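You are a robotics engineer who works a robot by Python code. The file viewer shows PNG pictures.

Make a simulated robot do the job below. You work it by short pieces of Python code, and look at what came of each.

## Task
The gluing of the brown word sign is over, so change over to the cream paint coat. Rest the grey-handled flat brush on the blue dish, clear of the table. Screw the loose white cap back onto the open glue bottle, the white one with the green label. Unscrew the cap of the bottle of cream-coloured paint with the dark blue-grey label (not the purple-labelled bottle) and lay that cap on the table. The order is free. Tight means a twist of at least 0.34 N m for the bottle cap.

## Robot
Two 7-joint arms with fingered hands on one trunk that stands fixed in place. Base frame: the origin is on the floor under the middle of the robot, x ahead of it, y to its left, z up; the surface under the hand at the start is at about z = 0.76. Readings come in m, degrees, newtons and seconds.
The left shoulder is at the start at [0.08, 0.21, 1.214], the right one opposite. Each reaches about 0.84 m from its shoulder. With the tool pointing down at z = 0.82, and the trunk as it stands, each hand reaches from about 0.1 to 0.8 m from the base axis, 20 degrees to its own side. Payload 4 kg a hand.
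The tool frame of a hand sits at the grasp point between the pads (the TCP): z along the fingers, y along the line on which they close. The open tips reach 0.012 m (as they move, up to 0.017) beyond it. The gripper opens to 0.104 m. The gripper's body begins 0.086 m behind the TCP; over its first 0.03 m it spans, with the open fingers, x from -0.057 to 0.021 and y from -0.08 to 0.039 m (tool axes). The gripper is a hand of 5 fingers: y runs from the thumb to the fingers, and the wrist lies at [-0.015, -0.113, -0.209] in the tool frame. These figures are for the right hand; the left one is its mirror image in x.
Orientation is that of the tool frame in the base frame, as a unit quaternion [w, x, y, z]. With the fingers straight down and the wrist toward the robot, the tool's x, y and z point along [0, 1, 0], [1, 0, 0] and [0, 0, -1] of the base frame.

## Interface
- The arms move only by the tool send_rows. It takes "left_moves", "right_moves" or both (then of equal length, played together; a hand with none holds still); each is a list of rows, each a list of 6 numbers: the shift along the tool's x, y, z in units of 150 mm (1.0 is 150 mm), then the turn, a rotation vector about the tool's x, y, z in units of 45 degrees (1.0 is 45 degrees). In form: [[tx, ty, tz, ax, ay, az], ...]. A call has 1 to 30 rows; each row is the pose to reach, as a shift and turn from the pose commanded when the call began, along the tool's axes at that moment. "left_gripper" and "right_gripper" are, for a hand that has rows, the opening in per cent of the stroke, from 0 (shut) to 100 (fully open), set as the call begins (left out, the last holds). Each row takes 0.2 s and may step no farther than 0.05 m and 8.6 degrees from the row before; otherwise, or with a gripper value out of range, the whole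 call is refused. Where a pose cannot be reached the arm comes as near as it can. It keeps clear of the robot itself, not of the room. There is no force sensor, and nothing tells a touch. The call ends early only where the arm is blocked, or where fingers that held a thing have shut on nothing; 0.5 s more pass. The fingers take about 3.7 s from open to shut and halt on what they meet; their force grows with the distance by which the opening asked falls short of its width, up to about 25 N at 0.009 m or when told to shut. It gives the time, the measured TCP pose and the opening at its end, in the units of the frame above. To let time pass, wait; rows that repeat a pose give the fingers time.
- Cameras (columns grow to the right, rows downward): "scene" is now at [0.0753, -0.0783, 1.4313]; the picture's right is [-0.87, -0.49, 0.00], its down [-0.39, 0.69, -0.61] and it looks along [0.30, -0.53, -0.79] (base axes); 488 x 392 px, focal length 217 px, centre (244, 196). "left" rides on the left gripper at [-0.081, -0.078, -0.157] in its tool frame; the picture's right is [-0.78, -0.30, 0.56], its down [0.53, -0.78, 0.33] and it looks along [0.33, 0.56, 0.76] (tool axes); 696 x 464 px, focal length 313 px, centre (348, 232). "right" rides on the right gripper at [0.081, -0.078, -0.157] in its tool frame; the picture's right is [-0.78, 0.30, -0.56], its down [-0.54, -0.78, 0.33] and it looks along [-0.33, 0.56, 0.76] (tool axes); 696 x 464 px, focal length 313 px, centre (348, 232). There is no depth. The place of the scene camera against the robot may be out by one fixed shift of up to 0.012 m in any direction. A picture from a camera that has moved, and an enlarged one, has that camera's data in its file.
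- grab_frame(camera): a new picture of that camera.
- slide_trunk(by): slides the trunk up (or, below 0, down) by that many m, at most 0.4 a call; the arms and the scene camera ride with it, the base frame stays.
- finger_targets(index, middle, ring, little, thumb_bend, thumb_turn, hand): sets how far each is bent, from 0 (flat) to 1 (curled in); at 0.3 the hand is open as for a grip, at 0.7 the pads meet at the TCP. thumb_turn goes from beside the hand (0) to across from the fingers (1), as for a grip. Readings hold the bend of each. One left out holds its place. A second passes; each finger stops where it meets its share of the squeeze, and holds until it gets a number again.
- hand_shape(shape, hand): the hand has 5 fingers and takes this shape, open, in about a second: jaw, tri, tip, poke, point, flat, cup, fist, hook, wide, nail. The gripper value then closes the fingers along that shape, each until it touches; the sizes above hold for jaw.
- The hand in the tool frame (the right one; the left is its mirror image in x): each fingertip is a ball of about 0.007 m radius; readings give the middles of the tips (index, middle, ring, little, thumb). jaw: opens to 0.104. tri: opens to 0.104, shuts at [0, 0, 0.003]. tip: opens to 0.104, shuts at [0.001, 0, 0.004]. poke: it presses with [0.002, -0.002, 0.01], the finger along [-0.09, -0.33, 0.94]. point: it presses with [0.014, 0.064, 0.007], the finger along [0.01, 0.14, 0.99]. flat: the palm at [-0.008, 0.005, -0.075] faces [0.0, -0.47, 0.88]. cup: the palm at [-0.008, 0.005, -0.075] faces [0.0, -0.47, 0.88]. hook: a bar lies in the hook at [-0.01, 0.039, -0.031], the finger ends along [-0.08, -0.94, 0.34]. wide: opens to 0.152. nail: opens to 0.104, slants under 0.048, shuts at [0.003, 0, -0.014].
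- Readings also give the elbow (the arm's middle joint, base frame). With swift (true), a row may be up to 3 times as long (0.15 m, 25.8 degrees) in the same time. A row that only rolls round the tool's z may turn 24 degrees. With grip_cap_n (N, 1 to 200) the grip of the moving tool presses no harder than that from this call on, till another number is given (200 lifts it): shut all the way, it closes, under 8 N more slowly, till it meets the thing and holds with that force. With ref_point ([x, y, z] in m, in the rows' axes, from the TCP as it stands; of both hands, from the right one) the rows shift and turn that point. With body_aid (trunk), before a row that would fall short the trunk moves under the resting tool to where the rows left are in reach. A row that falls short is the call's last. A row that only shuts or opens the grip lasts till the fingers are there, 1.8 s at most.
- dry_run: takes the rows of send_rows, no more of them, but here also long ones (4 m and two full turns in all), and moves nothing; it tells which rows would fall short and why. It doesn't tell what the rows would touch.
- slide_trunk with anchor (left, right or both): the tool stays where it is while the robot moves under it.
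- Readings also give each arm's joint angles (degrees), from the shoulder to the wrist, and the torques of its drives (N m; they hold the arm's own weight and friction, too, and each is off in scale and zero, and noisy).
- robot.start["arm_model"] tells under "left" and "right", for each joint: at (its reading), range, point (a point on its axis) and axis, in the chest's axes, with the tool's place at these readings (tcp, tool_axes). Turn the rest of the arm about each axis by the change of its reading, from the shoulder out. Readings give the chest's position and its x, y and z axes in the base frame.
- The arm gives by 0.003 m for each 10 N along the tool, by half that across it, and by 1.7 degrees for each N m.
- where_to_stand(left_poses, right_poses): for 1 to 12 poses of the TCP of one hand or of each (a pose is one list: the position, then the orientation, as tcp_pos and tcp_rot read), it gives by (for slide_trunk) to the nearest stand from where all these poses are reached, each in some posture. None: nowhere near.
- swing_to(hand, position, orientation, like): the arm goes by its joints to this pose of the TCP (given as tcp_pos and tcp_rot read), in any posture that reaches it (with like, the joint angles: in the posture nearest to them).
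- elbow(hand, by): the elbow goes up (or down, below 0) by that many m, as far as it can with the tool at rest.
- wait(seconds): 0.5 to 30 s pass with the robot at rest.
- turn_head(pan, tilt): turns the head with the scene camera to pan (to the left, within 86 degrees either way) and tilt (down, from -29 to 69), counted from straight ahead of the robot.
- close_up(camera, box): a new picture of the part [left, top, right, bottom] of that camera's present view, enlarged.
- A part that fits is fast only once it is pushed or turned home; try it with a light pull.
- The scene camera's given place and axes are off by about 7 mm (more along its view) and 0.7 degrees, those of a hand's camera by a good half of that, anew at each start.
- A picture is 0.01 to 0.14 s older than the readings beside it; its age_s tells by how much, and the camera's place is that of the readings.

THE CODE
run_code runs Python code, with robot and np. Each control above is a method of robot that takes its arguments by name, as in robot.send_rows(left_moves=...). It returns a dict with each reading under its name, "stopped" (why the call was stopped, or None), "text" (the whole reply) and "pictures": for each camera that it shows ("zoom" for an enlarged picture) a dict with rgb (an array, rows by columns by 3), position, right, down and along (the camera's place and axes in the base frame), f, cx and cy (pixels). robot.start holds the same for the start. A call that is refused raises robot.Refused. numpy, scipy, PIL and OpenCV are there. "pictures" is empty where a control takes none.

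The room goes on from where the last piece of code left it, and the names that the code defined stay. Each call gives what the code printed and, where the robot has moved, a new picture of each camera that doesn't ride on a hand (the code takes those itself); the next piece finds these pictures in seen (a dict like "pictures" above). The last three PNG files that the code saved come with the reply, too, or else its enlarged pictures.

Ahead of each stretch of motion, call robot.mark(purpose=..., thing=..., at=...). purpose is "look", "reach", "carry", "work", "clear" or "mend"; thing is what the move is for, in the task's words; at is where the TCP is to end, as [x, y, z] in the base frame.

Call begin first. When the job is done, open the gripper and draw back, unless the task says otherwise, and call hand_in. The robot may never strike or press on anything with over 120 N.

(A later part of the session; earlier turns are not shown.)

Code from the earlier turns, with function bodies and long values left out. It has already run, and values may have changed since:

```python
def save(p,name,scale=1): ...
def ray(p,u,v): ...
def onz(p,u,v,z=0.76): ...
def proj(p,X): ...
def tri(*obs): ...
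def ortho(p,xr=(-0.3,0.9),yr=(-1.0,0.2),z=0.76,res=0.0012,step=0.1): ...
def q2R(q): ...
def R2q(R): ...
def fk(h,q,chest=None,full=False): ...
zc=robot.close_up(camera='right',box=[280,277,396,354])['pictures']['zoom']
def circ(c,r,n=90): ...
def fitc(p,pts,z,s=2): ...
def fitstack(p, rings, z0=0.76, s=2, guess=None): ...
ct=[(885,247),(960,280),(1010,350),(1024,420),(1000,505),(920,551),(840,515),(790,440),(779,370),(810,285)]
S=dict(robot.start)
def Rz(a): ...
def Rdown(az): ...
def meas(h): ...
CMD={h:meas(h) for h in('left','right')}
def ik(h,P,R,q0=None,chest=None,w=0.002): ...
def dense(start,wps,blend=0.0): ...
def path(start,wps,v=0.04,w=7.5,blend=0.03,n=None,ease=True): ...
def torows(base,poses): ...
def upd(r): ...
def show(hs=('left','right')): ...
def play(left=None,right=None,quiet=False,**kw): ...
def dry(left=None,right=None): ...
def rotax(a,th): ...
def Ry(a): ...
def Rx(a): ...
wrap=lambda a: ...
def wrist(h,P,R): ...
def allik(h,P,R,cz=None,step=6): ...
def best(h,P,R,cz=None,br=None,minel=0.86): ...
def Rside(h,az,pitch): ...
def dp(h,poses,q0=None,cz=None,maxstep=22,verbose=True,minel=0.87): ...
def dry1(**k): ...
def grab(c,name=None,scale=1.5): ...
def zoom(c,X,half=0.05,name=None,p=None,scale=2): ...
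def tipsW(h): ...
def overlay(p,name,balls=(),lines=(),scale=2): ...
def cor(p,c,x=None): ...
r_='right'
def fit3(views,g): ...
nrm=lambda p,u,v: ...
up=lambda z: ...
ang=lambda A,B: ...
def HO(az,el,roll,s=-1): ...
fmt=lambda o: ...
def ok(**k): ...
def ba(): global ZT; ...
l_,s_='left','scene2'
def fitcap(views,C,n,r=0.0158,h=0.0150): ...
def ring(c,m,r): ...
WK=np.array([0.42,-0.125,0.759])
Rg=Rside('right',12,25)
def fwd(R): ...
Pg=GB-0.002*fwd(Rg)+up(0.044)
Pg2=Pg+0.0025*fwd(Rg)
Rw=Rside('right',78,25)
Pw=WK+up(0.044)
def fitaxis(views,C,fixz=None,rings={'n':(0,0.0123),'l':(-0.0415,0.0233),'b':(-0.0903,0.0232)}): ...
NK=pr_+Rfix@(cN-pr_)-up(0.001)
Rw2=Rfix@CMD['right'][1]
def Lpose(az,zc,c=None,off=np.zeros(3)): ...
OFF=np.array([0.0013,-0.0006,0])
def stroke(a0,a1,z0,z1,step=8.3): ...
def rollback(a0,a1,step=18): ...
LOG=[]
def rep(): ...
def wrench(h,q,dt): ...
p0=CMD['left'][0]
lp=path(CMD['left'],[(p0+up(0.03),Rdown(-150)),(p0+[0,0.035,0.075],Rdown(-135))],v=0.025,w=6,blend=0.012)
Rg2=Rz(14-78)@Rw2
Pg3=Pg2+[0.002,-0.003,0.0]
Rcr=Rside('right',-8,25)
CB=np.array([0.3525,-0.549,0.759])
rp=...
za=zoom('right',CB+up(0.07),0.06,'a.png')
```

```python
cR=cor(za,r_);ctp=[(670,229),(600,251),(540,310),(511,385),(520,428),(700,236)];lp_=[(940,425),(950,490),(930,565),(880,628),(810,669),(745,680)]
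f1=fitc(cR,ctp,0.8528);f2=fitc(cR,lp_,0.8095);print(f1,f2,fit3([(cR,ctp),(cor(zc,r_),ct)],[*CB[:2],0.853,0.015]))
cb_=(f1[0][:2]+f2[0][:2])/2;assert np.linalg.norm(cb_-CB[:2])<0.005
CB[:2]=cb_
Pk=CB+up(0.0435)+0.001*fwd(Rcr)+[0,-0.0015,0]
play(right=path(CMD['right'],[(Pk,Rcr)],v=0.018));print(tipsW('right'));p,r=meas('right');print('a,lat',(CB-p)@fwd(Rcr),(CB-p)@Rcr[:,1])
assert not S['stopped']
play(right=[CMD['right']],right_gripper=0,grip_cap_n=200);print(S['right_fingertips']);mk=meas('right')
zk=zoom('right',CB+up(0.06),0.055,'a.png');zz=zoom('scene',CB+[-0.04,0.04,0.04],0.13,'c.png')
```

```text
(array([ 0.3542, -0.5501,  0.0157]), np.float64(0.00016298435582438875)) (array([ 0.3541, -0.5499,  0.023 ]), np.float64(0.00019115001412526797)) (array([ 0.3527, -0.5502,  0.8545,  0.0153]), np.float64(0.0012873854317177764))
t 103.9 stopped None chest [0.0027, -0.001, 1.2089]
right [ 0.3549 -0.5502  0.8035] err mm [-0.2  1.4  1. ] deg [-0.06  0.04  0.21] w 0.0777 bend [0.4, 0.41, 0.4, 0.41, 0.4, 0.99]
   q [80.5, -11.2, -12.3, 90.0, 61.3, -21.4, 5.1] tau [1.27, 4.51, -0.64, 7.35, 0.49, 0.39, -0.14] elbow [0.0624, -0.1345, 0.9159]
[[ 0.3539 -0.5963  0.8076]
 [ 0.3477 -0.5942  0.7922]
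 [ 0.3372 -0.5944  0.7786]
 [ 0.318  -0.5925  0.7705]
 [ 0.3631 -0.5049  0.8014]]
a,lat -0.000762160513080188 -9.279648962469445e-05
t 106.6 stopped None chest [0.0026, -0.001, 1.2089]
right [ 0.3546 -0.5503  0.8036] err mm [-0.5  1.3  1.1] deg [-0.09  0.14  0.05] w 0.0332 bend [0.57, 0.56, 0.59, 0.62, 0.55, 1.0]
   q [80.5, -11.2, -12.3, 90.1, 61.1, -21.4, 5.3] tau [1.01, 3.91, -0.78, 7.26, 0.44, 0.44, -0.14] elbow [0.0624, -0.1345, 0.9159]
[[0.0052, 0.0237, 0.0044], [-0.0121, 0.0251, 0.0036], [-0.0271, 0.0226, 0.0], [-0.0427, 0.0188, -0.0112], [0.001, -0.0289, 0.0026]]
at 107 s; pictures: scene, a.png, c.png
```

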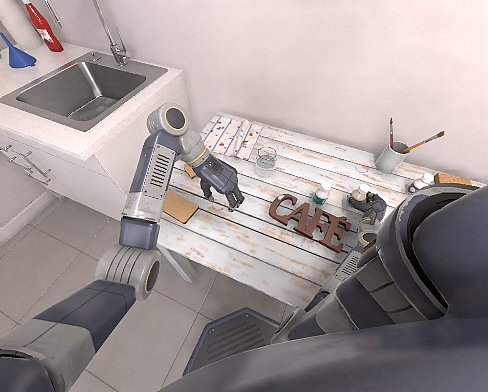

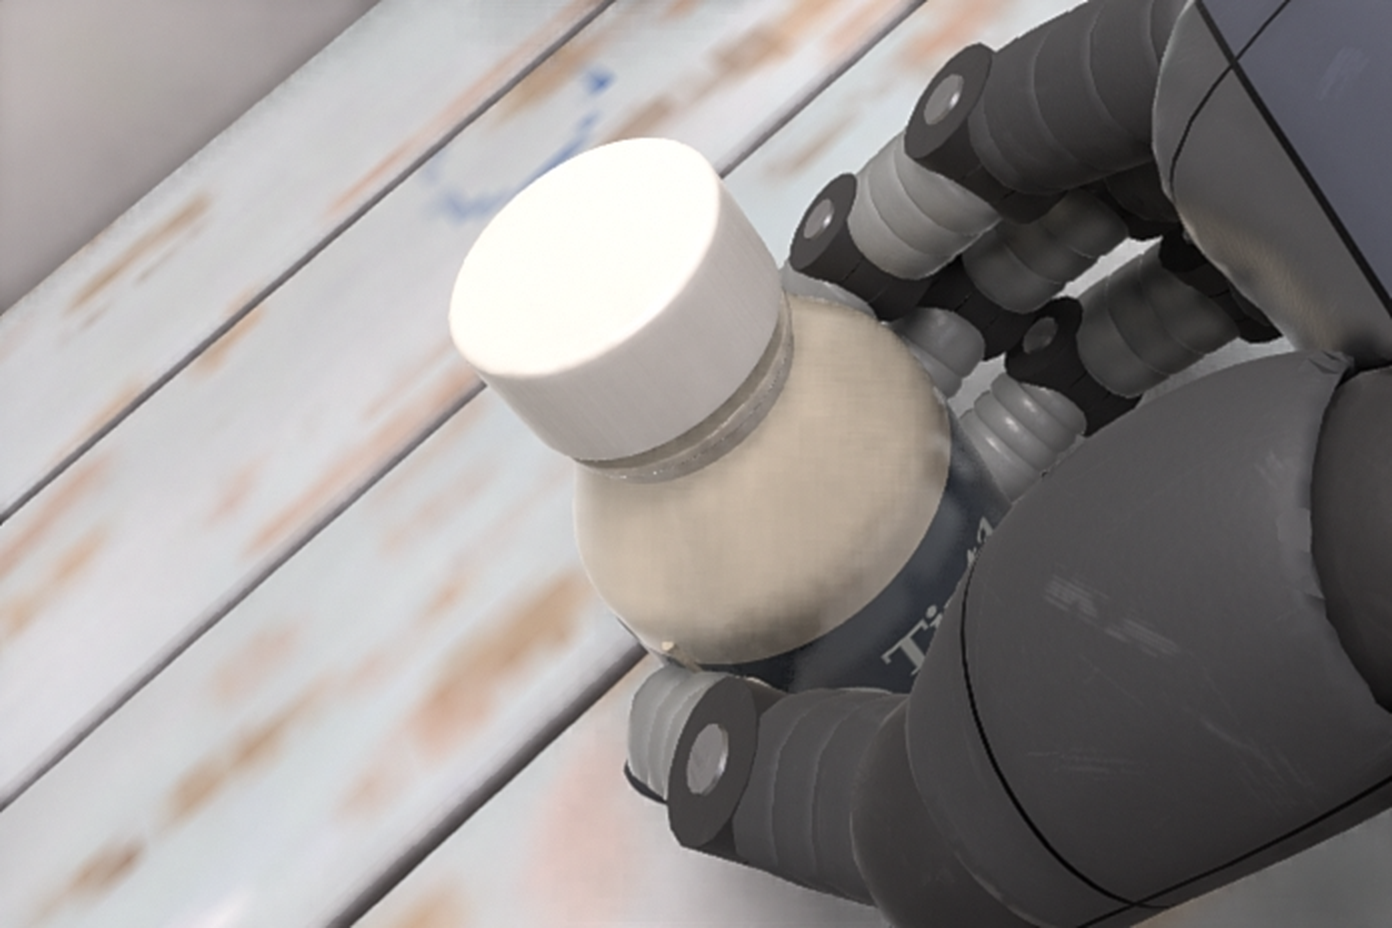

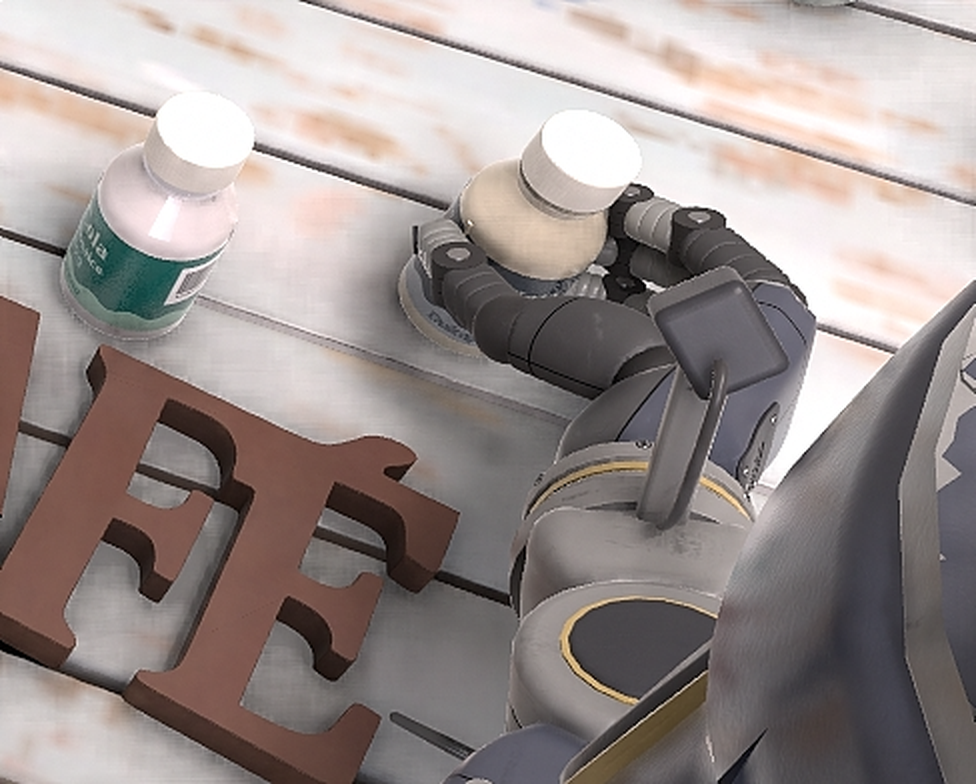

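```python
print('brush end',onz(cor(zz,s_),392/2,716/2,0.80))
Pw3=WK+up(0.0435)
viaA=[(Pk+up(0.045),Rcr),([0.315,-0.50,0.857],Rside('right',3,25)),([0.318,-0.37,0.857],Rside('right',28,25)),(Pw3+up(0.04)-0.02*fwd(Rw),Rw)]
rp=path(CMD['right'],viaA+[(Pw3+up(0.012),Rw)],v=0.032,w=7,blend=0.02)+[(Pw3+up(0.005),Rw),(Pw3,Rw)]
HP=np.array([[0,-0.04,0.003],[0,-0.046,-0.02],[0,-0.055,-0.06],[0,-0.08,-0.11],[0.01,0,0.022],[0.008,-0.02,0.016],[0,-0.03,0.012],[0.006,0.026,0.012],[0.006,0.04,-0.005],[0.006,0.052,-0.03],[-0.04,0.05,-0.04]])
def clear(ps,c): return min(np.linalg.norm((HP@R.T+p)[:,:2]-c,axis=1).min() for p,R in ps)-0.024
print(len(rp),clear(rp,[0.403,-0.439]));assert clear(rp,[0.403,-0.439])>0.02 and ok(right=rp)
robot.mark(purpose='carry',thing='bottle of cream-coloured paint',at=[float(x) for x in Pw3])
play(right=rp);print(S['right_fingertips'])
za=zoom('right',WK+up(0.07),0.045,'a.png');zl=zoom('left',WK+up(0.06),0.045,'b.png')
```

```text
brush end [ 0.2236 -0.3997  0.8   ]
19 0.041178064084841835
t 110.7 stopped None chest [0.0027, -0.0005, 1.209]
right [ 0.4184 -0.1223  0.8032] err mm [-1.6  2.7  0.7] deg [ 0.11 -0.28  0.18] w 0.0334 bend [0.58, 0.56, 0.58, 0.63, 0.55, 1.0]
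   q [57.6, -16.5, -24.1, 92.5, 67.0, -68.4, -22.1] tau [1.37, 1.44, -0.44, 5.32, 0.2, 0.2, -0.26] elbow [0.0201, -0.127, 0.924]
[[0.0057, 0.0227, 0.0042], [-0.0115, 0.024, 0.0038], [-0.0285, 0.0221, 0.0002], [-0.0427, 0.0188, -0.0112], [-0.0013, -0.0295, 0.0035]]
at 111 s; pictures: scene, a.png, b.png
```

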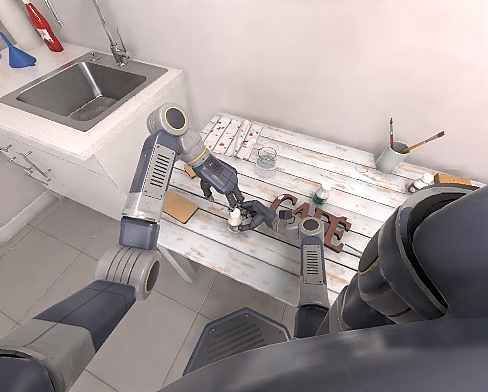

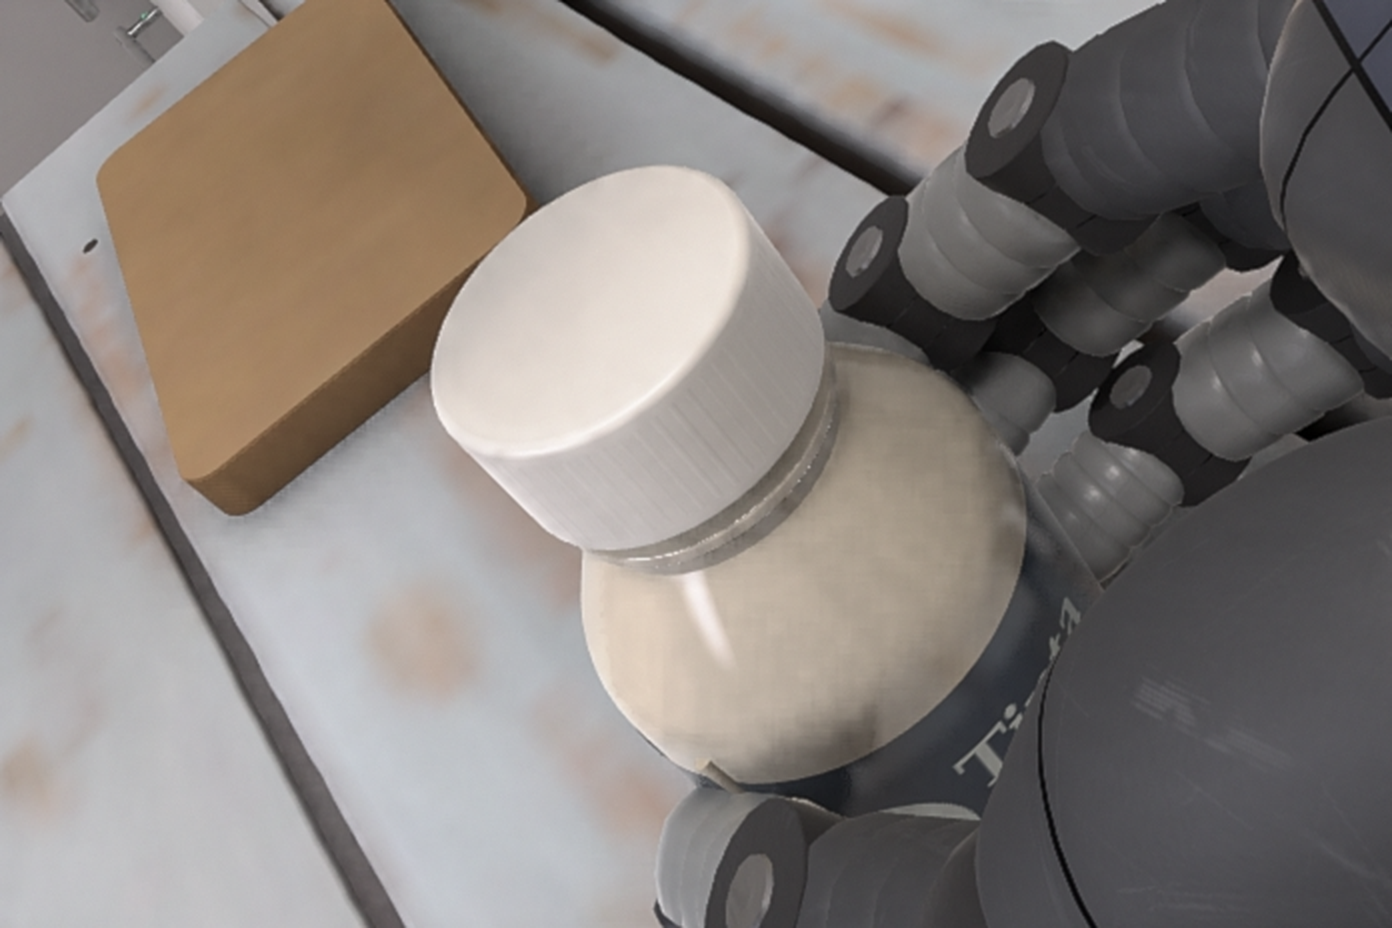

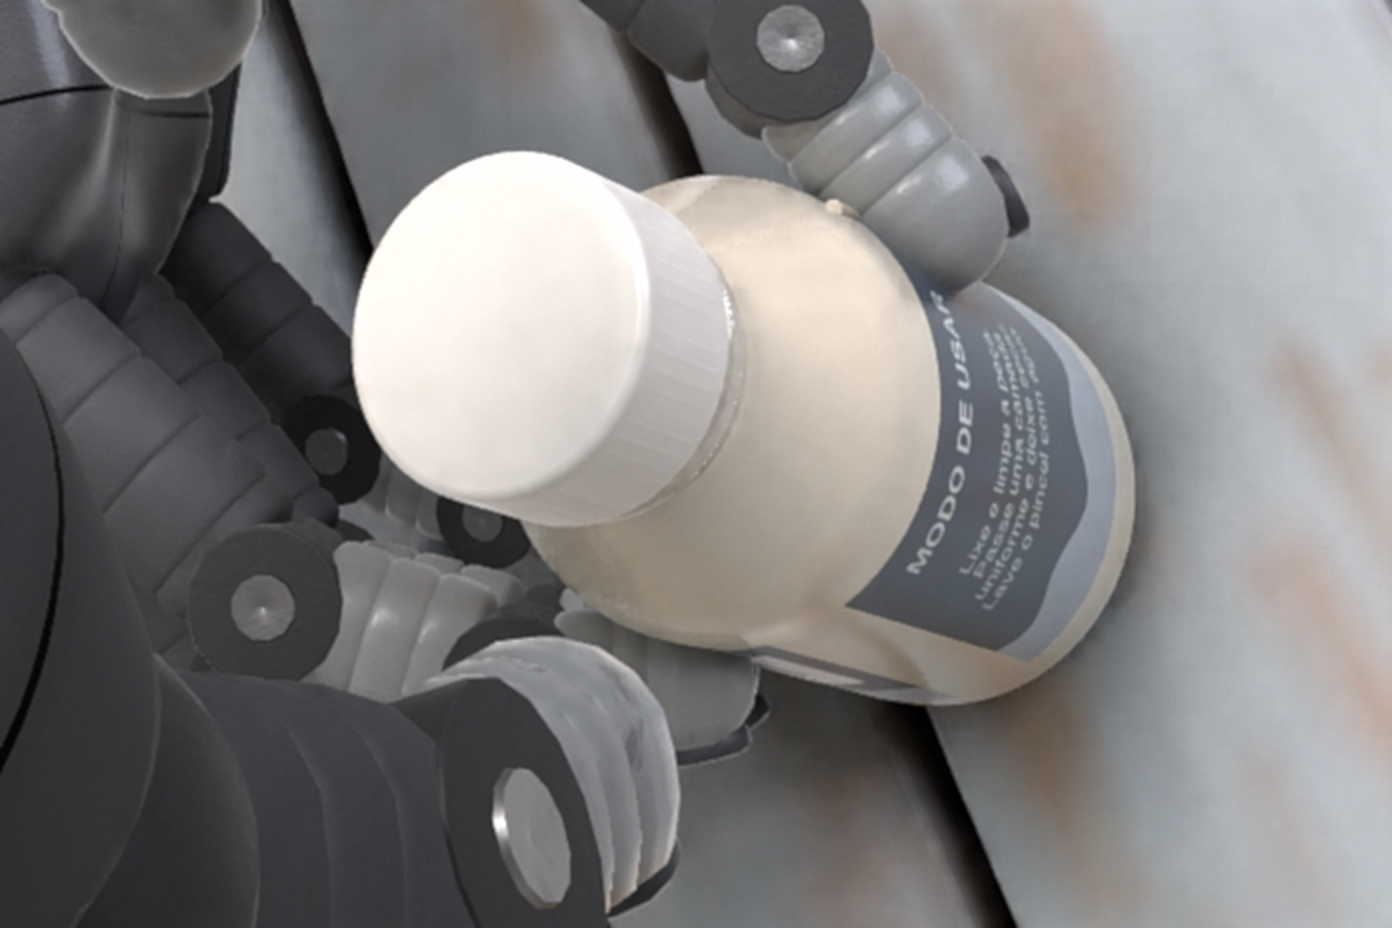

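```python
cR,cL=cor(za,r_),cor(zl,l_)
tR=[(660,166),(705,175),(580,184),(500,243),(448,315),(431,380),(445,428)];lR=[(1015,460),(1027,520),(1000,615),(930,710),(840,768),(770,784)]
tL=[(520,151),(450,171),(390,230),(355,315),(355,390),(385,458),(440,496)];lL=[(900,262),(930,330),(941,410),(925,490),(890,560),(847,606)];bL=[(1075,345),(1120,410),(1137,490),(1120,575),(1075,645),(1010,693)]
RG={'t':(0,0.0153),'l':(-0.043,0.0233),'b':(-0.0922,0.0232)}
vR=[(cR,tR,'t'),(cR,lR,'l')];vL=[(cL,tL,'t'),(cL,lL,'l'),(cL,bL,'b')]
for v in(vR,vL): fitaxis(v,NK,None,RG);fitaxis(v,NK,0.8527,RG)
cN,mN=fitaxis(vR+vL,NK,None,RG)
gtop=[(700,205),(745,213),(620,225),(545,280),(495,345),(479,400),(492,447)]
```

```text
[ 0.416  -0.1248  0.8542] tilt deg [-1.1 -2.1] res 0.28 0.0005
[ 0.4185 -0.1225  0.8527] tilt deg [ 0.5 -0.3] res 0.36 -0.0008
[ 0.4158 -0.1234  0.8563] tilt deg [-0.3 -0.4] res 0.31 0.0009
[ 0.4158 -0.1262  0.8527] tilt deg [-0.3 -1.3] res 0.51 -0.0003
[ 0.4159 -0.1246  0.8546] tilt deg [-0.3 -0.8] res 0.48 0.0009
at 111 s; pictures: none, as the robot has not moved
```

```python
AX=np.array([0.4162,-0.1245,0.846]);NK=np.array([0.4162,-0.1245,0.8495])
robot.mark(purpose='reach',thing='cap of the cream paint bottle',at=[0.416,-0.1245,0.851])
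lp=path(CMD['left'],[Lpose(-145,0.875,AX,OFF),Lpose(-152,0.846,AX,OFF)],v=0.018,w=6,blend=0.012);rp=[(Pw3-up(0.001),Rw)]
assert ok(left=lp,right=rp)
play(left=lp,right=rp,quiet=True);rep();assert not S['stopped'];free2=np.array(S['left_joint torques'])
play(left=[CMD['left']],left_gripper=0,quiet=True);rep()
zl=zoom('left',NK-up(0.015),0.04,'c.png')
assert 0.017<S['left_width']<0.03
robot.mark(purpose='work',thing='cap of the cream paint bottle',at=[0.416,-0.1245,0.856])
play(left=stroke(-152,-92,0.846,0.8468,7),quiet=True);rep()
za=zoom('right',NK-up(0.012),0.045,'a.png');zl=zoom('left',NK-up(0.015),0.04,'b.png')
```

```text
az -152 p [ 0.4183 -0.1258  0.8503] err [ 0.8 -0.7  0.3] [ 0.1  -0.06  0.25] tauL [0.64, 13.56, 1.67, 5.29, 0.76, -0.2, -0.11] w 0.0465 tips [-0.0094  0.0301  0.0036  0.0085  0.0301  0.0046 -0.0014 -0.0312  0.0032]
    R err [-1.6  2.3  1.5] [ 0.01 -0.16  0.16] tauR [1.46, 1.38, -0.67, 5.38, 0.35, 0.07, -0.2] w 0.033 None
az -152 p [ 0.4183 -0.1256  0.8498] err [ 0.8 -0.5 -0.2] [ 0.26 -0.02  0.15] tauL [-0.24, 14.51, 1.59, 4.86, 1.06, -0.35, -0.02] w 0.0239 tips [-0.0086  0.0189  0.0035  0.0094  0.019   0.0024  0.0003 -0.0198  0.0016]
    R err [-1.4  0.7  2.4] [ 0.06 -0.32  0.25] tauR [1.27, 1.75, -1.03, 5.27, 0.42, 0.29, -0.16] w 0.0333 None
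az -92 p [ 0.4194 -0.1257  0.8511] err [ 1.9 -0.6  0.3] [-0.46  0.12  0.4 ] tauL [-0.14, 11.4, 1.18, 6.99, 1.09, 0.07, 0.09] w 0.0223 tips [-0.0064  0.0209  0.0041  0.0109  0.0168  0.0027 -0.0118 -0.0175  0.002 ]
    R err [-1.3  4.2  2.8] [-0.04 -0.28  0.37] tauR [2.35, 1.71, -0.26, 5.91, 0.41, 0.92, -0.11] w 0.0322 None
at 117 s; pictures: scene, c.png, a.png, b.png
```

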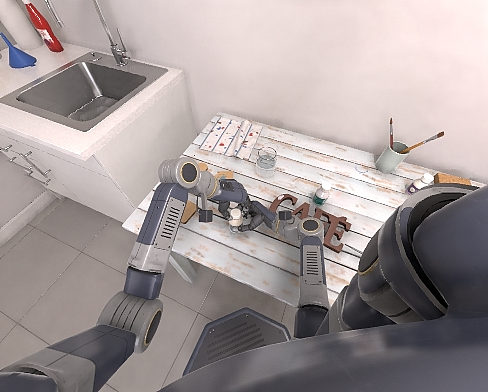

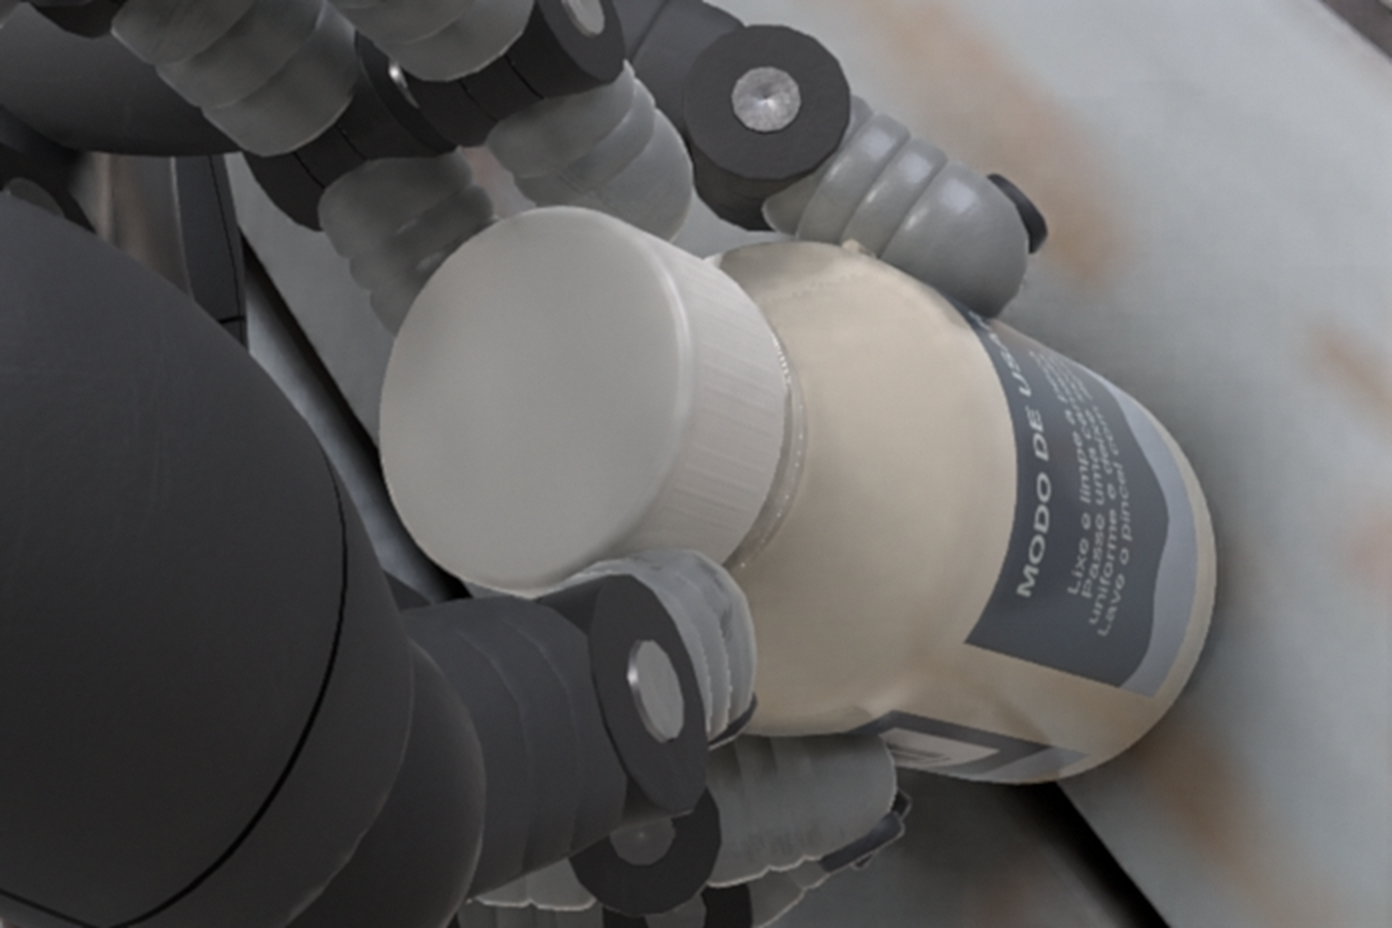

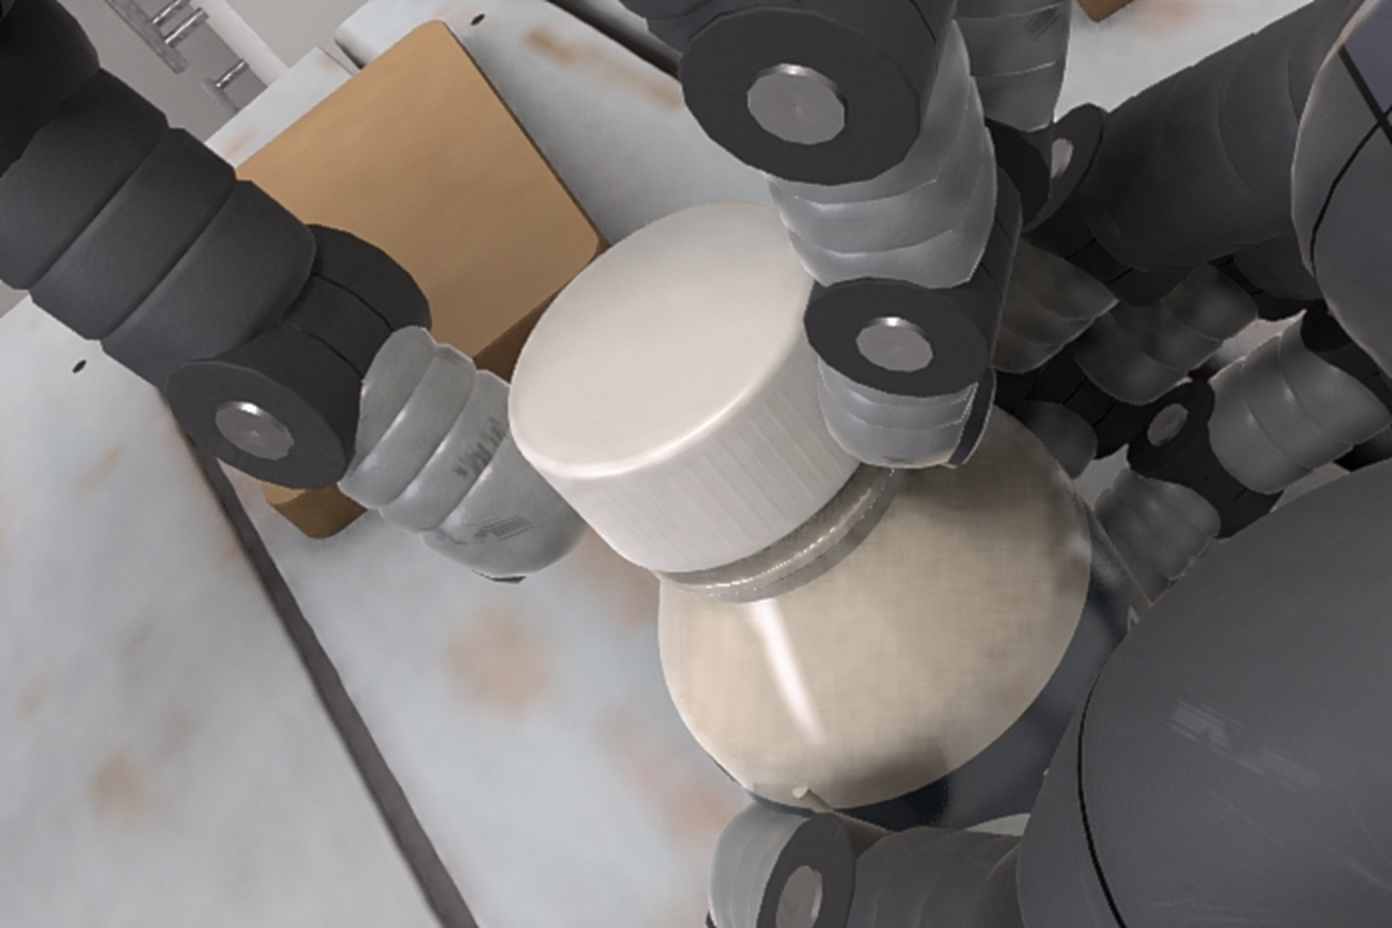

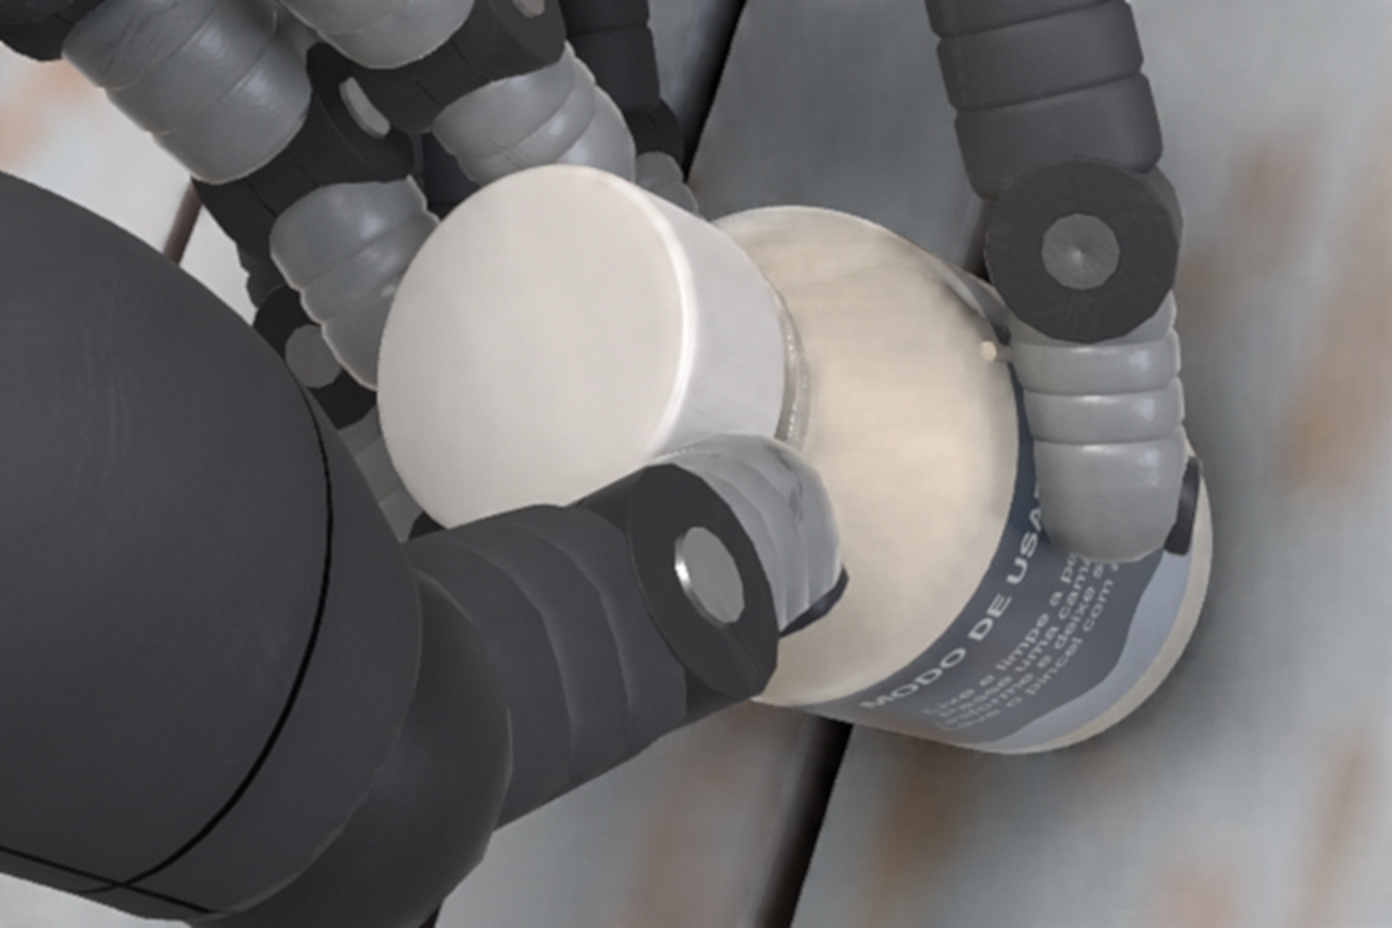

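```python
AX[:2]=[0.4172,-0.1255]
lp=stroke(-92,24,0.8468,0.848);assert ok(left=lp)
play(left=lp,left_gripper=0,grip_cap_n=12,quiet=True);rep()
za=zoom('right',NK-up(0.012),0.045,'a.png');zl=zoom('left',NK-up(0.015),0.04,'b.png')
```

```text
az 24 p [ 0.4176 -0.1274  0.8515] err [-0.9 -1.3 -0.5] [-0.19  0.12 -0.17] tauL [0.97, 12.44, 1.03, 5.37, -1.38, 0.15, 0.03] w 0.0239 tips [-0.0081  0.0189  0.0041  0.0088  0.0188  0.0042 -0.0004 -0.0209  0.0031]
    R err [0.4 2.8 1.8] [-0.03 -0.2   0.23] tauR [1.68, 1.26, -0.48, 5.67, 0.48, 0.03, -0.17] w 0.0317 None
at 120 s; pictures: scene, a.png, b.png
```

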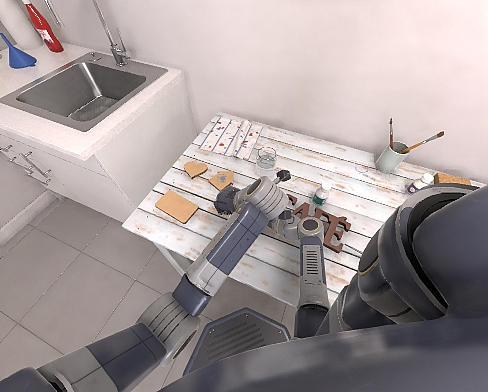

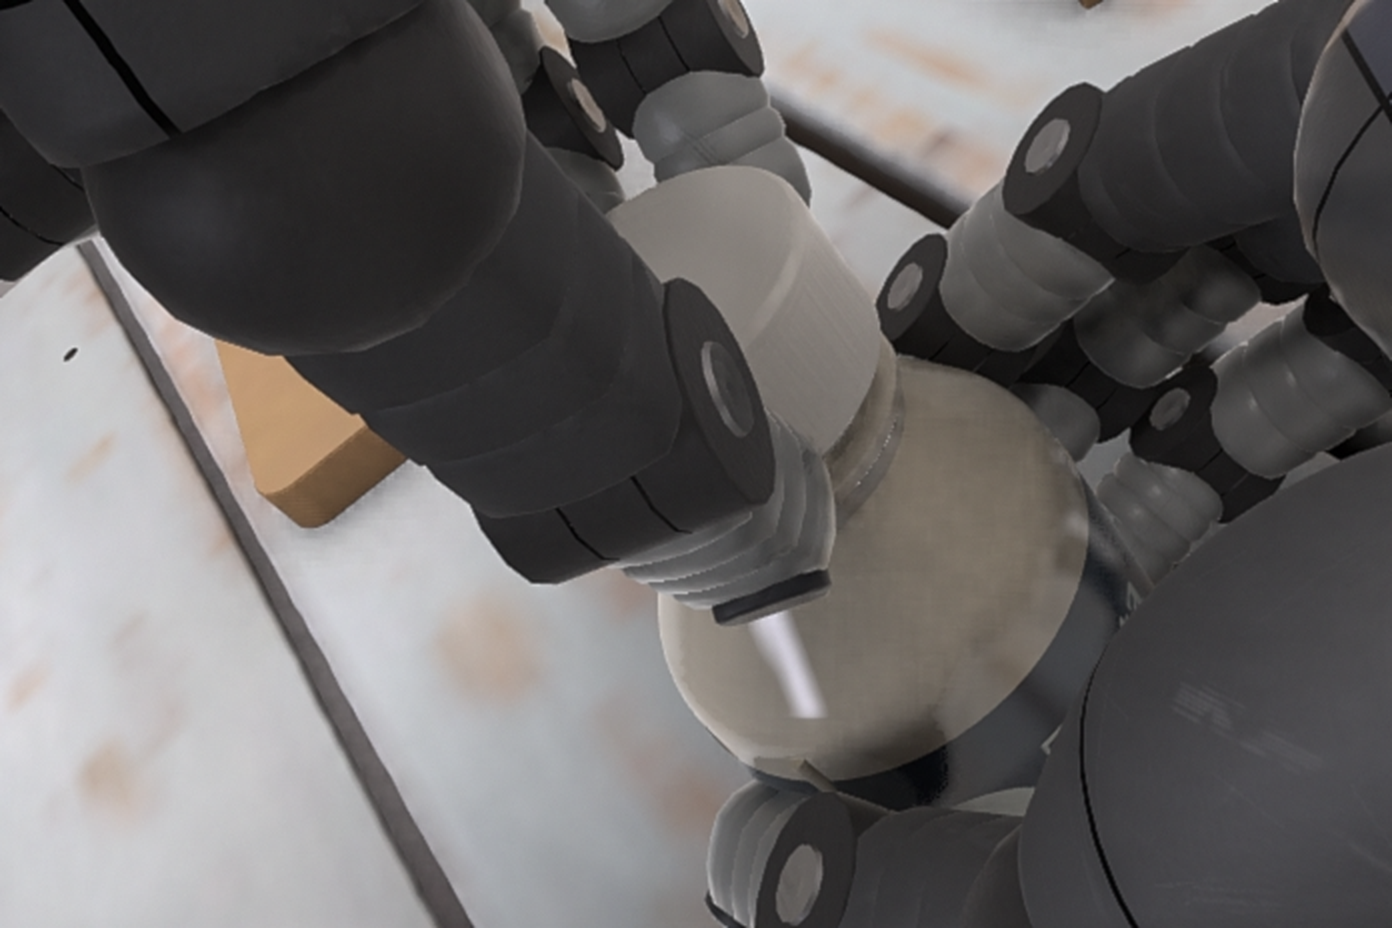

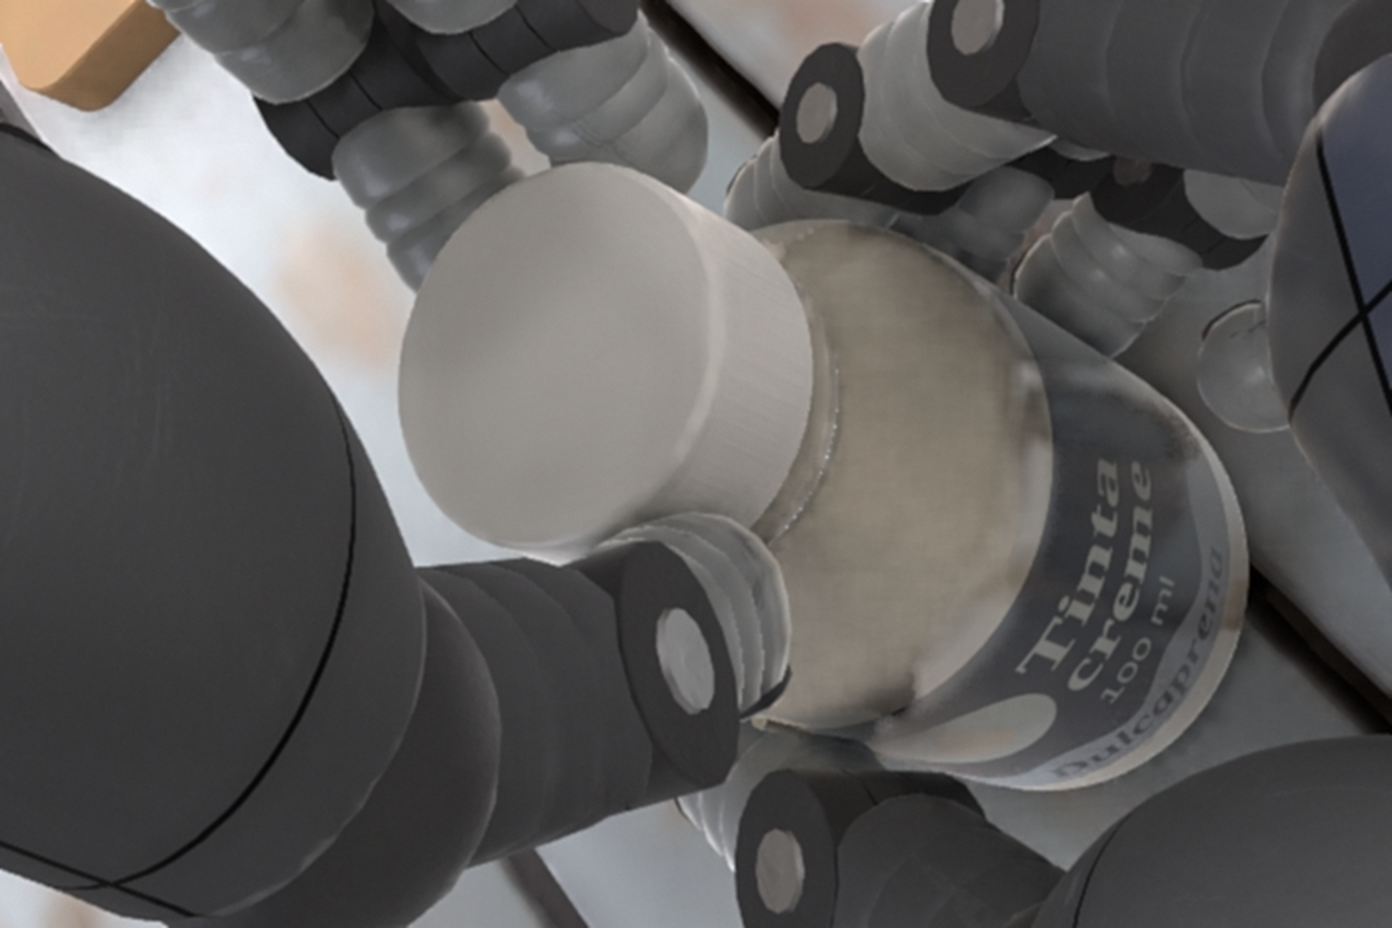

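```python
AX[:2]=[0.4165,-0.1255]
def cycle(z0,z1,a1=24):
    play(left=[CMD['left']],left_gripper=42,quiet=True);assert S['left_width']>0.037
    lp=rollback(24,-152,17);assert ok(left=lp)
    play(left=lp,quiet=True);assert not S['stopped']
    play(left=[CMD['left']],left_gripper=0,quiet=True);rep();assert 0.018<S['left_width']<0.03
    lp=stroke(-152,a1,z0,z1);assert ok(left=lp)
    play(left=lp,quiet=True);rep()
cycle(0.848,0.8497)
za=zoom('right',NK-up(0.012),0.045,'a.png');zl=zoom('left',NK-up(0.015),0.04,'b.png')
```

```text
az -152 p [ 0.4188 -0.1266  0.8531] err [ 0.3 -0.5  1.1] [-0.26  0.02  0.15] tauL [1.22, 13.65, 1.89, 4.55, 0.38, -0.19, -0.12] w 0.026 tips [-0.0083  0.0188  0.0042  0.0089  0.0199  0.0038 -0.0005 -0.0208  0.0026]
    R err [0.1 2.  1.9] [-0.06 -0.22  0.11] tauR [1.26, 1.02, -0.8, 5.85, 0.46, -0.12, -0.17] w 0.032 None
az 24 p [ 0.4167 -0.1254  0.8559] err [-1.1  0.7  2.2] [0.06 0.1  0.08] tauL [0.69, 10.9, 0.72, 4.87, -0.96, -0.43, -0.09] w 0.026 tips [-0.0092  0.018   0.0035  0.0089  0.0199  0.0038  0.0001 -0.0206  0.0033]
    R err [-0.3  3.2  1. ] [-0.12 -0.34  0.32] tauR [1.94, 1.83, -0.15, 5.9, 0.55, 0.4, -0.05] w 0.0312 None
at 131 s; pictures: scene, a.png, b.png
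```

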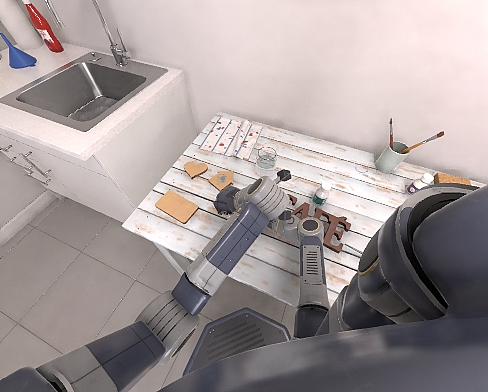

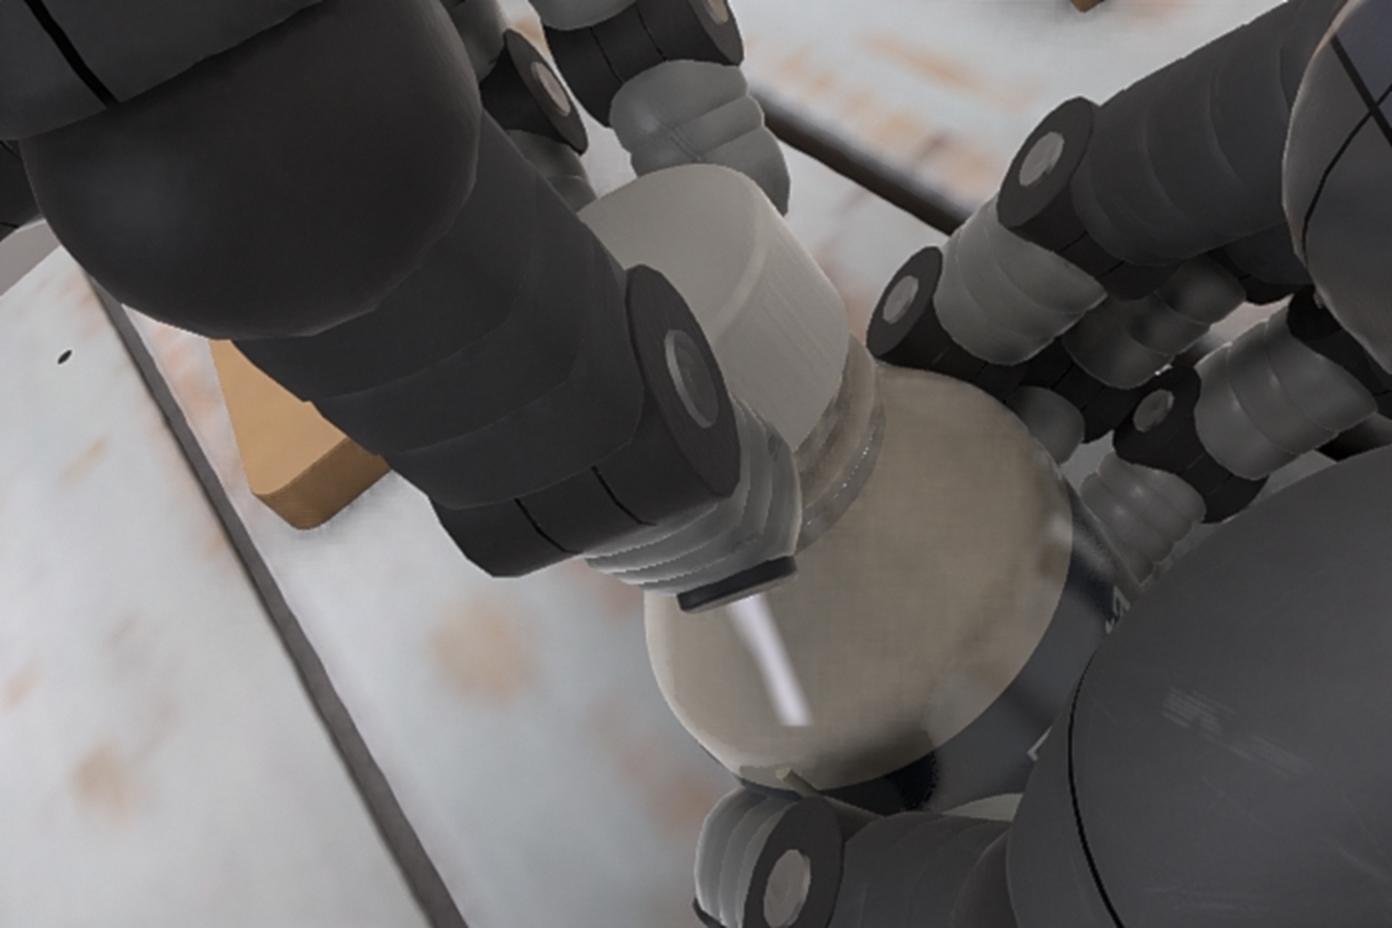

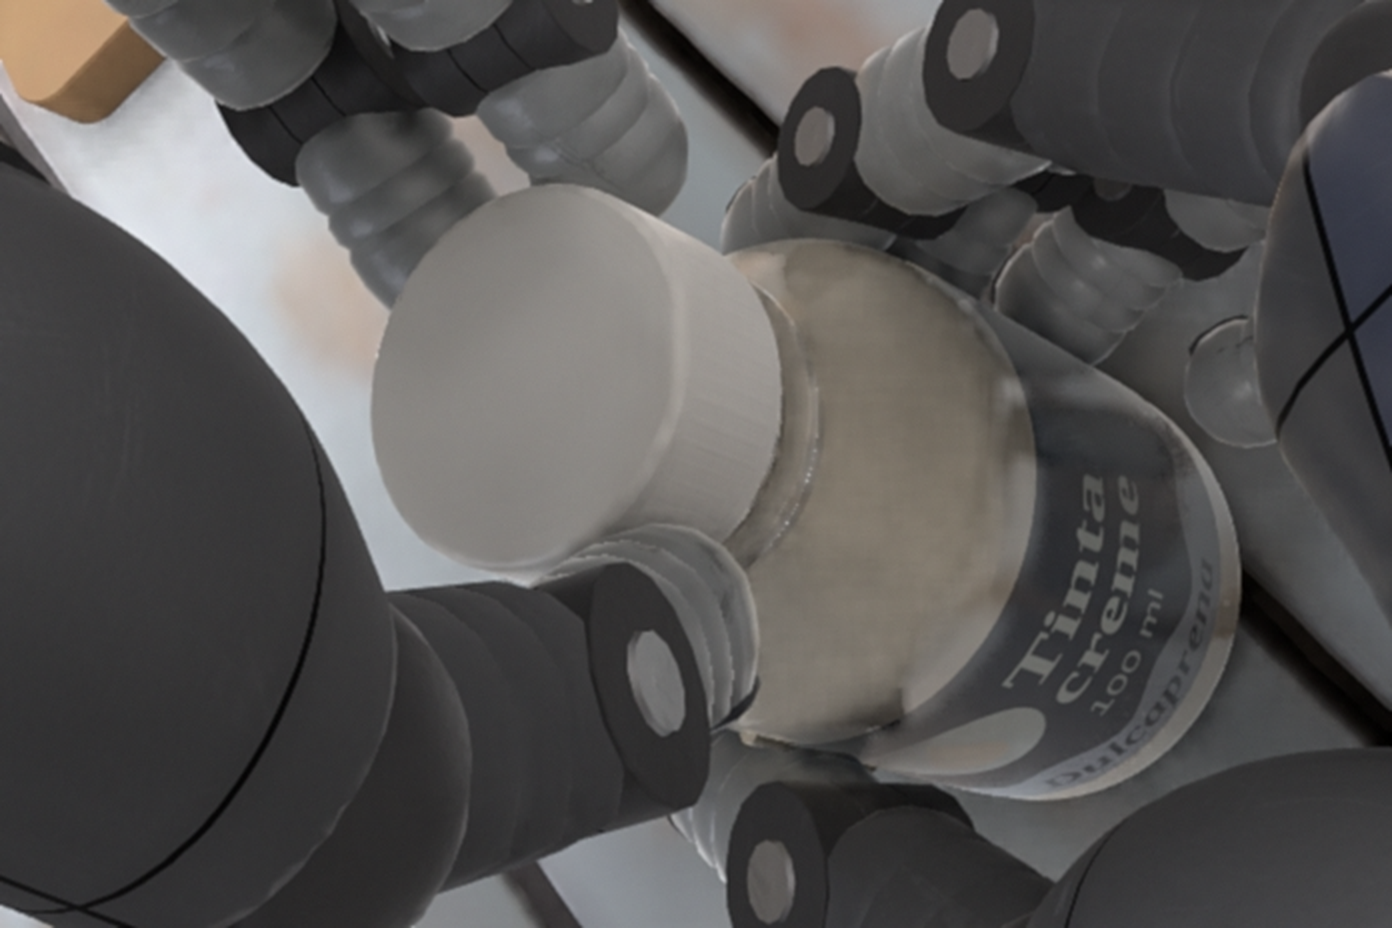

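```python
play(left=[CMD['left']],left_gripper=42,quiet=True);assert S['left_width']>0.037
lp=rollback(24,-152,17);lp[-1]=(lp[-1][0]+up(0.001),lp[-1][1]);assert ok(left=lp)
play(left=lp,quiet=True);assert not S['stopped']
play(left=[CMD['left']],left_gripper=0,quiet=True);rep();assert 0.018<S['left_width']<0.03
lp=stroke(-152,24,0.8507,0.8525);lp+=[(lp[-1][0]+up(0.002),lp[-1][1]),(lp[-1][0]+up(0.004),lp[-1][1])];assert ok(left=lp)
play(left=lp,quiet=True);rep()
za=zoom('right',NK-up(0.012),0.045,'a.png');zl=zoom('left',NK-up(0.015),0.04,'b.png')
```

```text
az -152 p [ 0.4167 -0.1249  0.8563] err [-1.1  1.2  1.6] [ 0.16  0.04 -0.01] tauL [0.13, 14.22, 2.03, 4.62, 0.74, -0.24, -0.11] w 0.0258 tips [-0.0079  0.018   0.004   0.0088  0.021   0.0045 -0.001  -0.021   0.0024]
    R err [-0.1  2.2  1.6] [-0.   -0.29  0.07] tauR [1.17, 0.92, -0.87, 5.39, 0.35, -0.03, -0.16] w 0.0312 None
az 24 p [ 0.4172 -0.1276  0.8607] err [-0.6 -1.5  0.2] [-0.29  0.19 -0.01] tauL [0.91, 11.32, 0.27, 5.08, -0.72, -0.14, -0.19] w 0.0266 tips [-0.0097  0.0176  0.0046  0.008   0.0213  0.0042 -0.0011 -0.021   0.0024]
    R err [-1.1  2.3  0.8] [ 0.07 -0.23  0.12] tauR [1.93, 2.24, -0.35, 5.15, 0.28, 0.39, -0.15] w 0.0306 None
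at 143 s; pictures: scene, a.png, b.png
```

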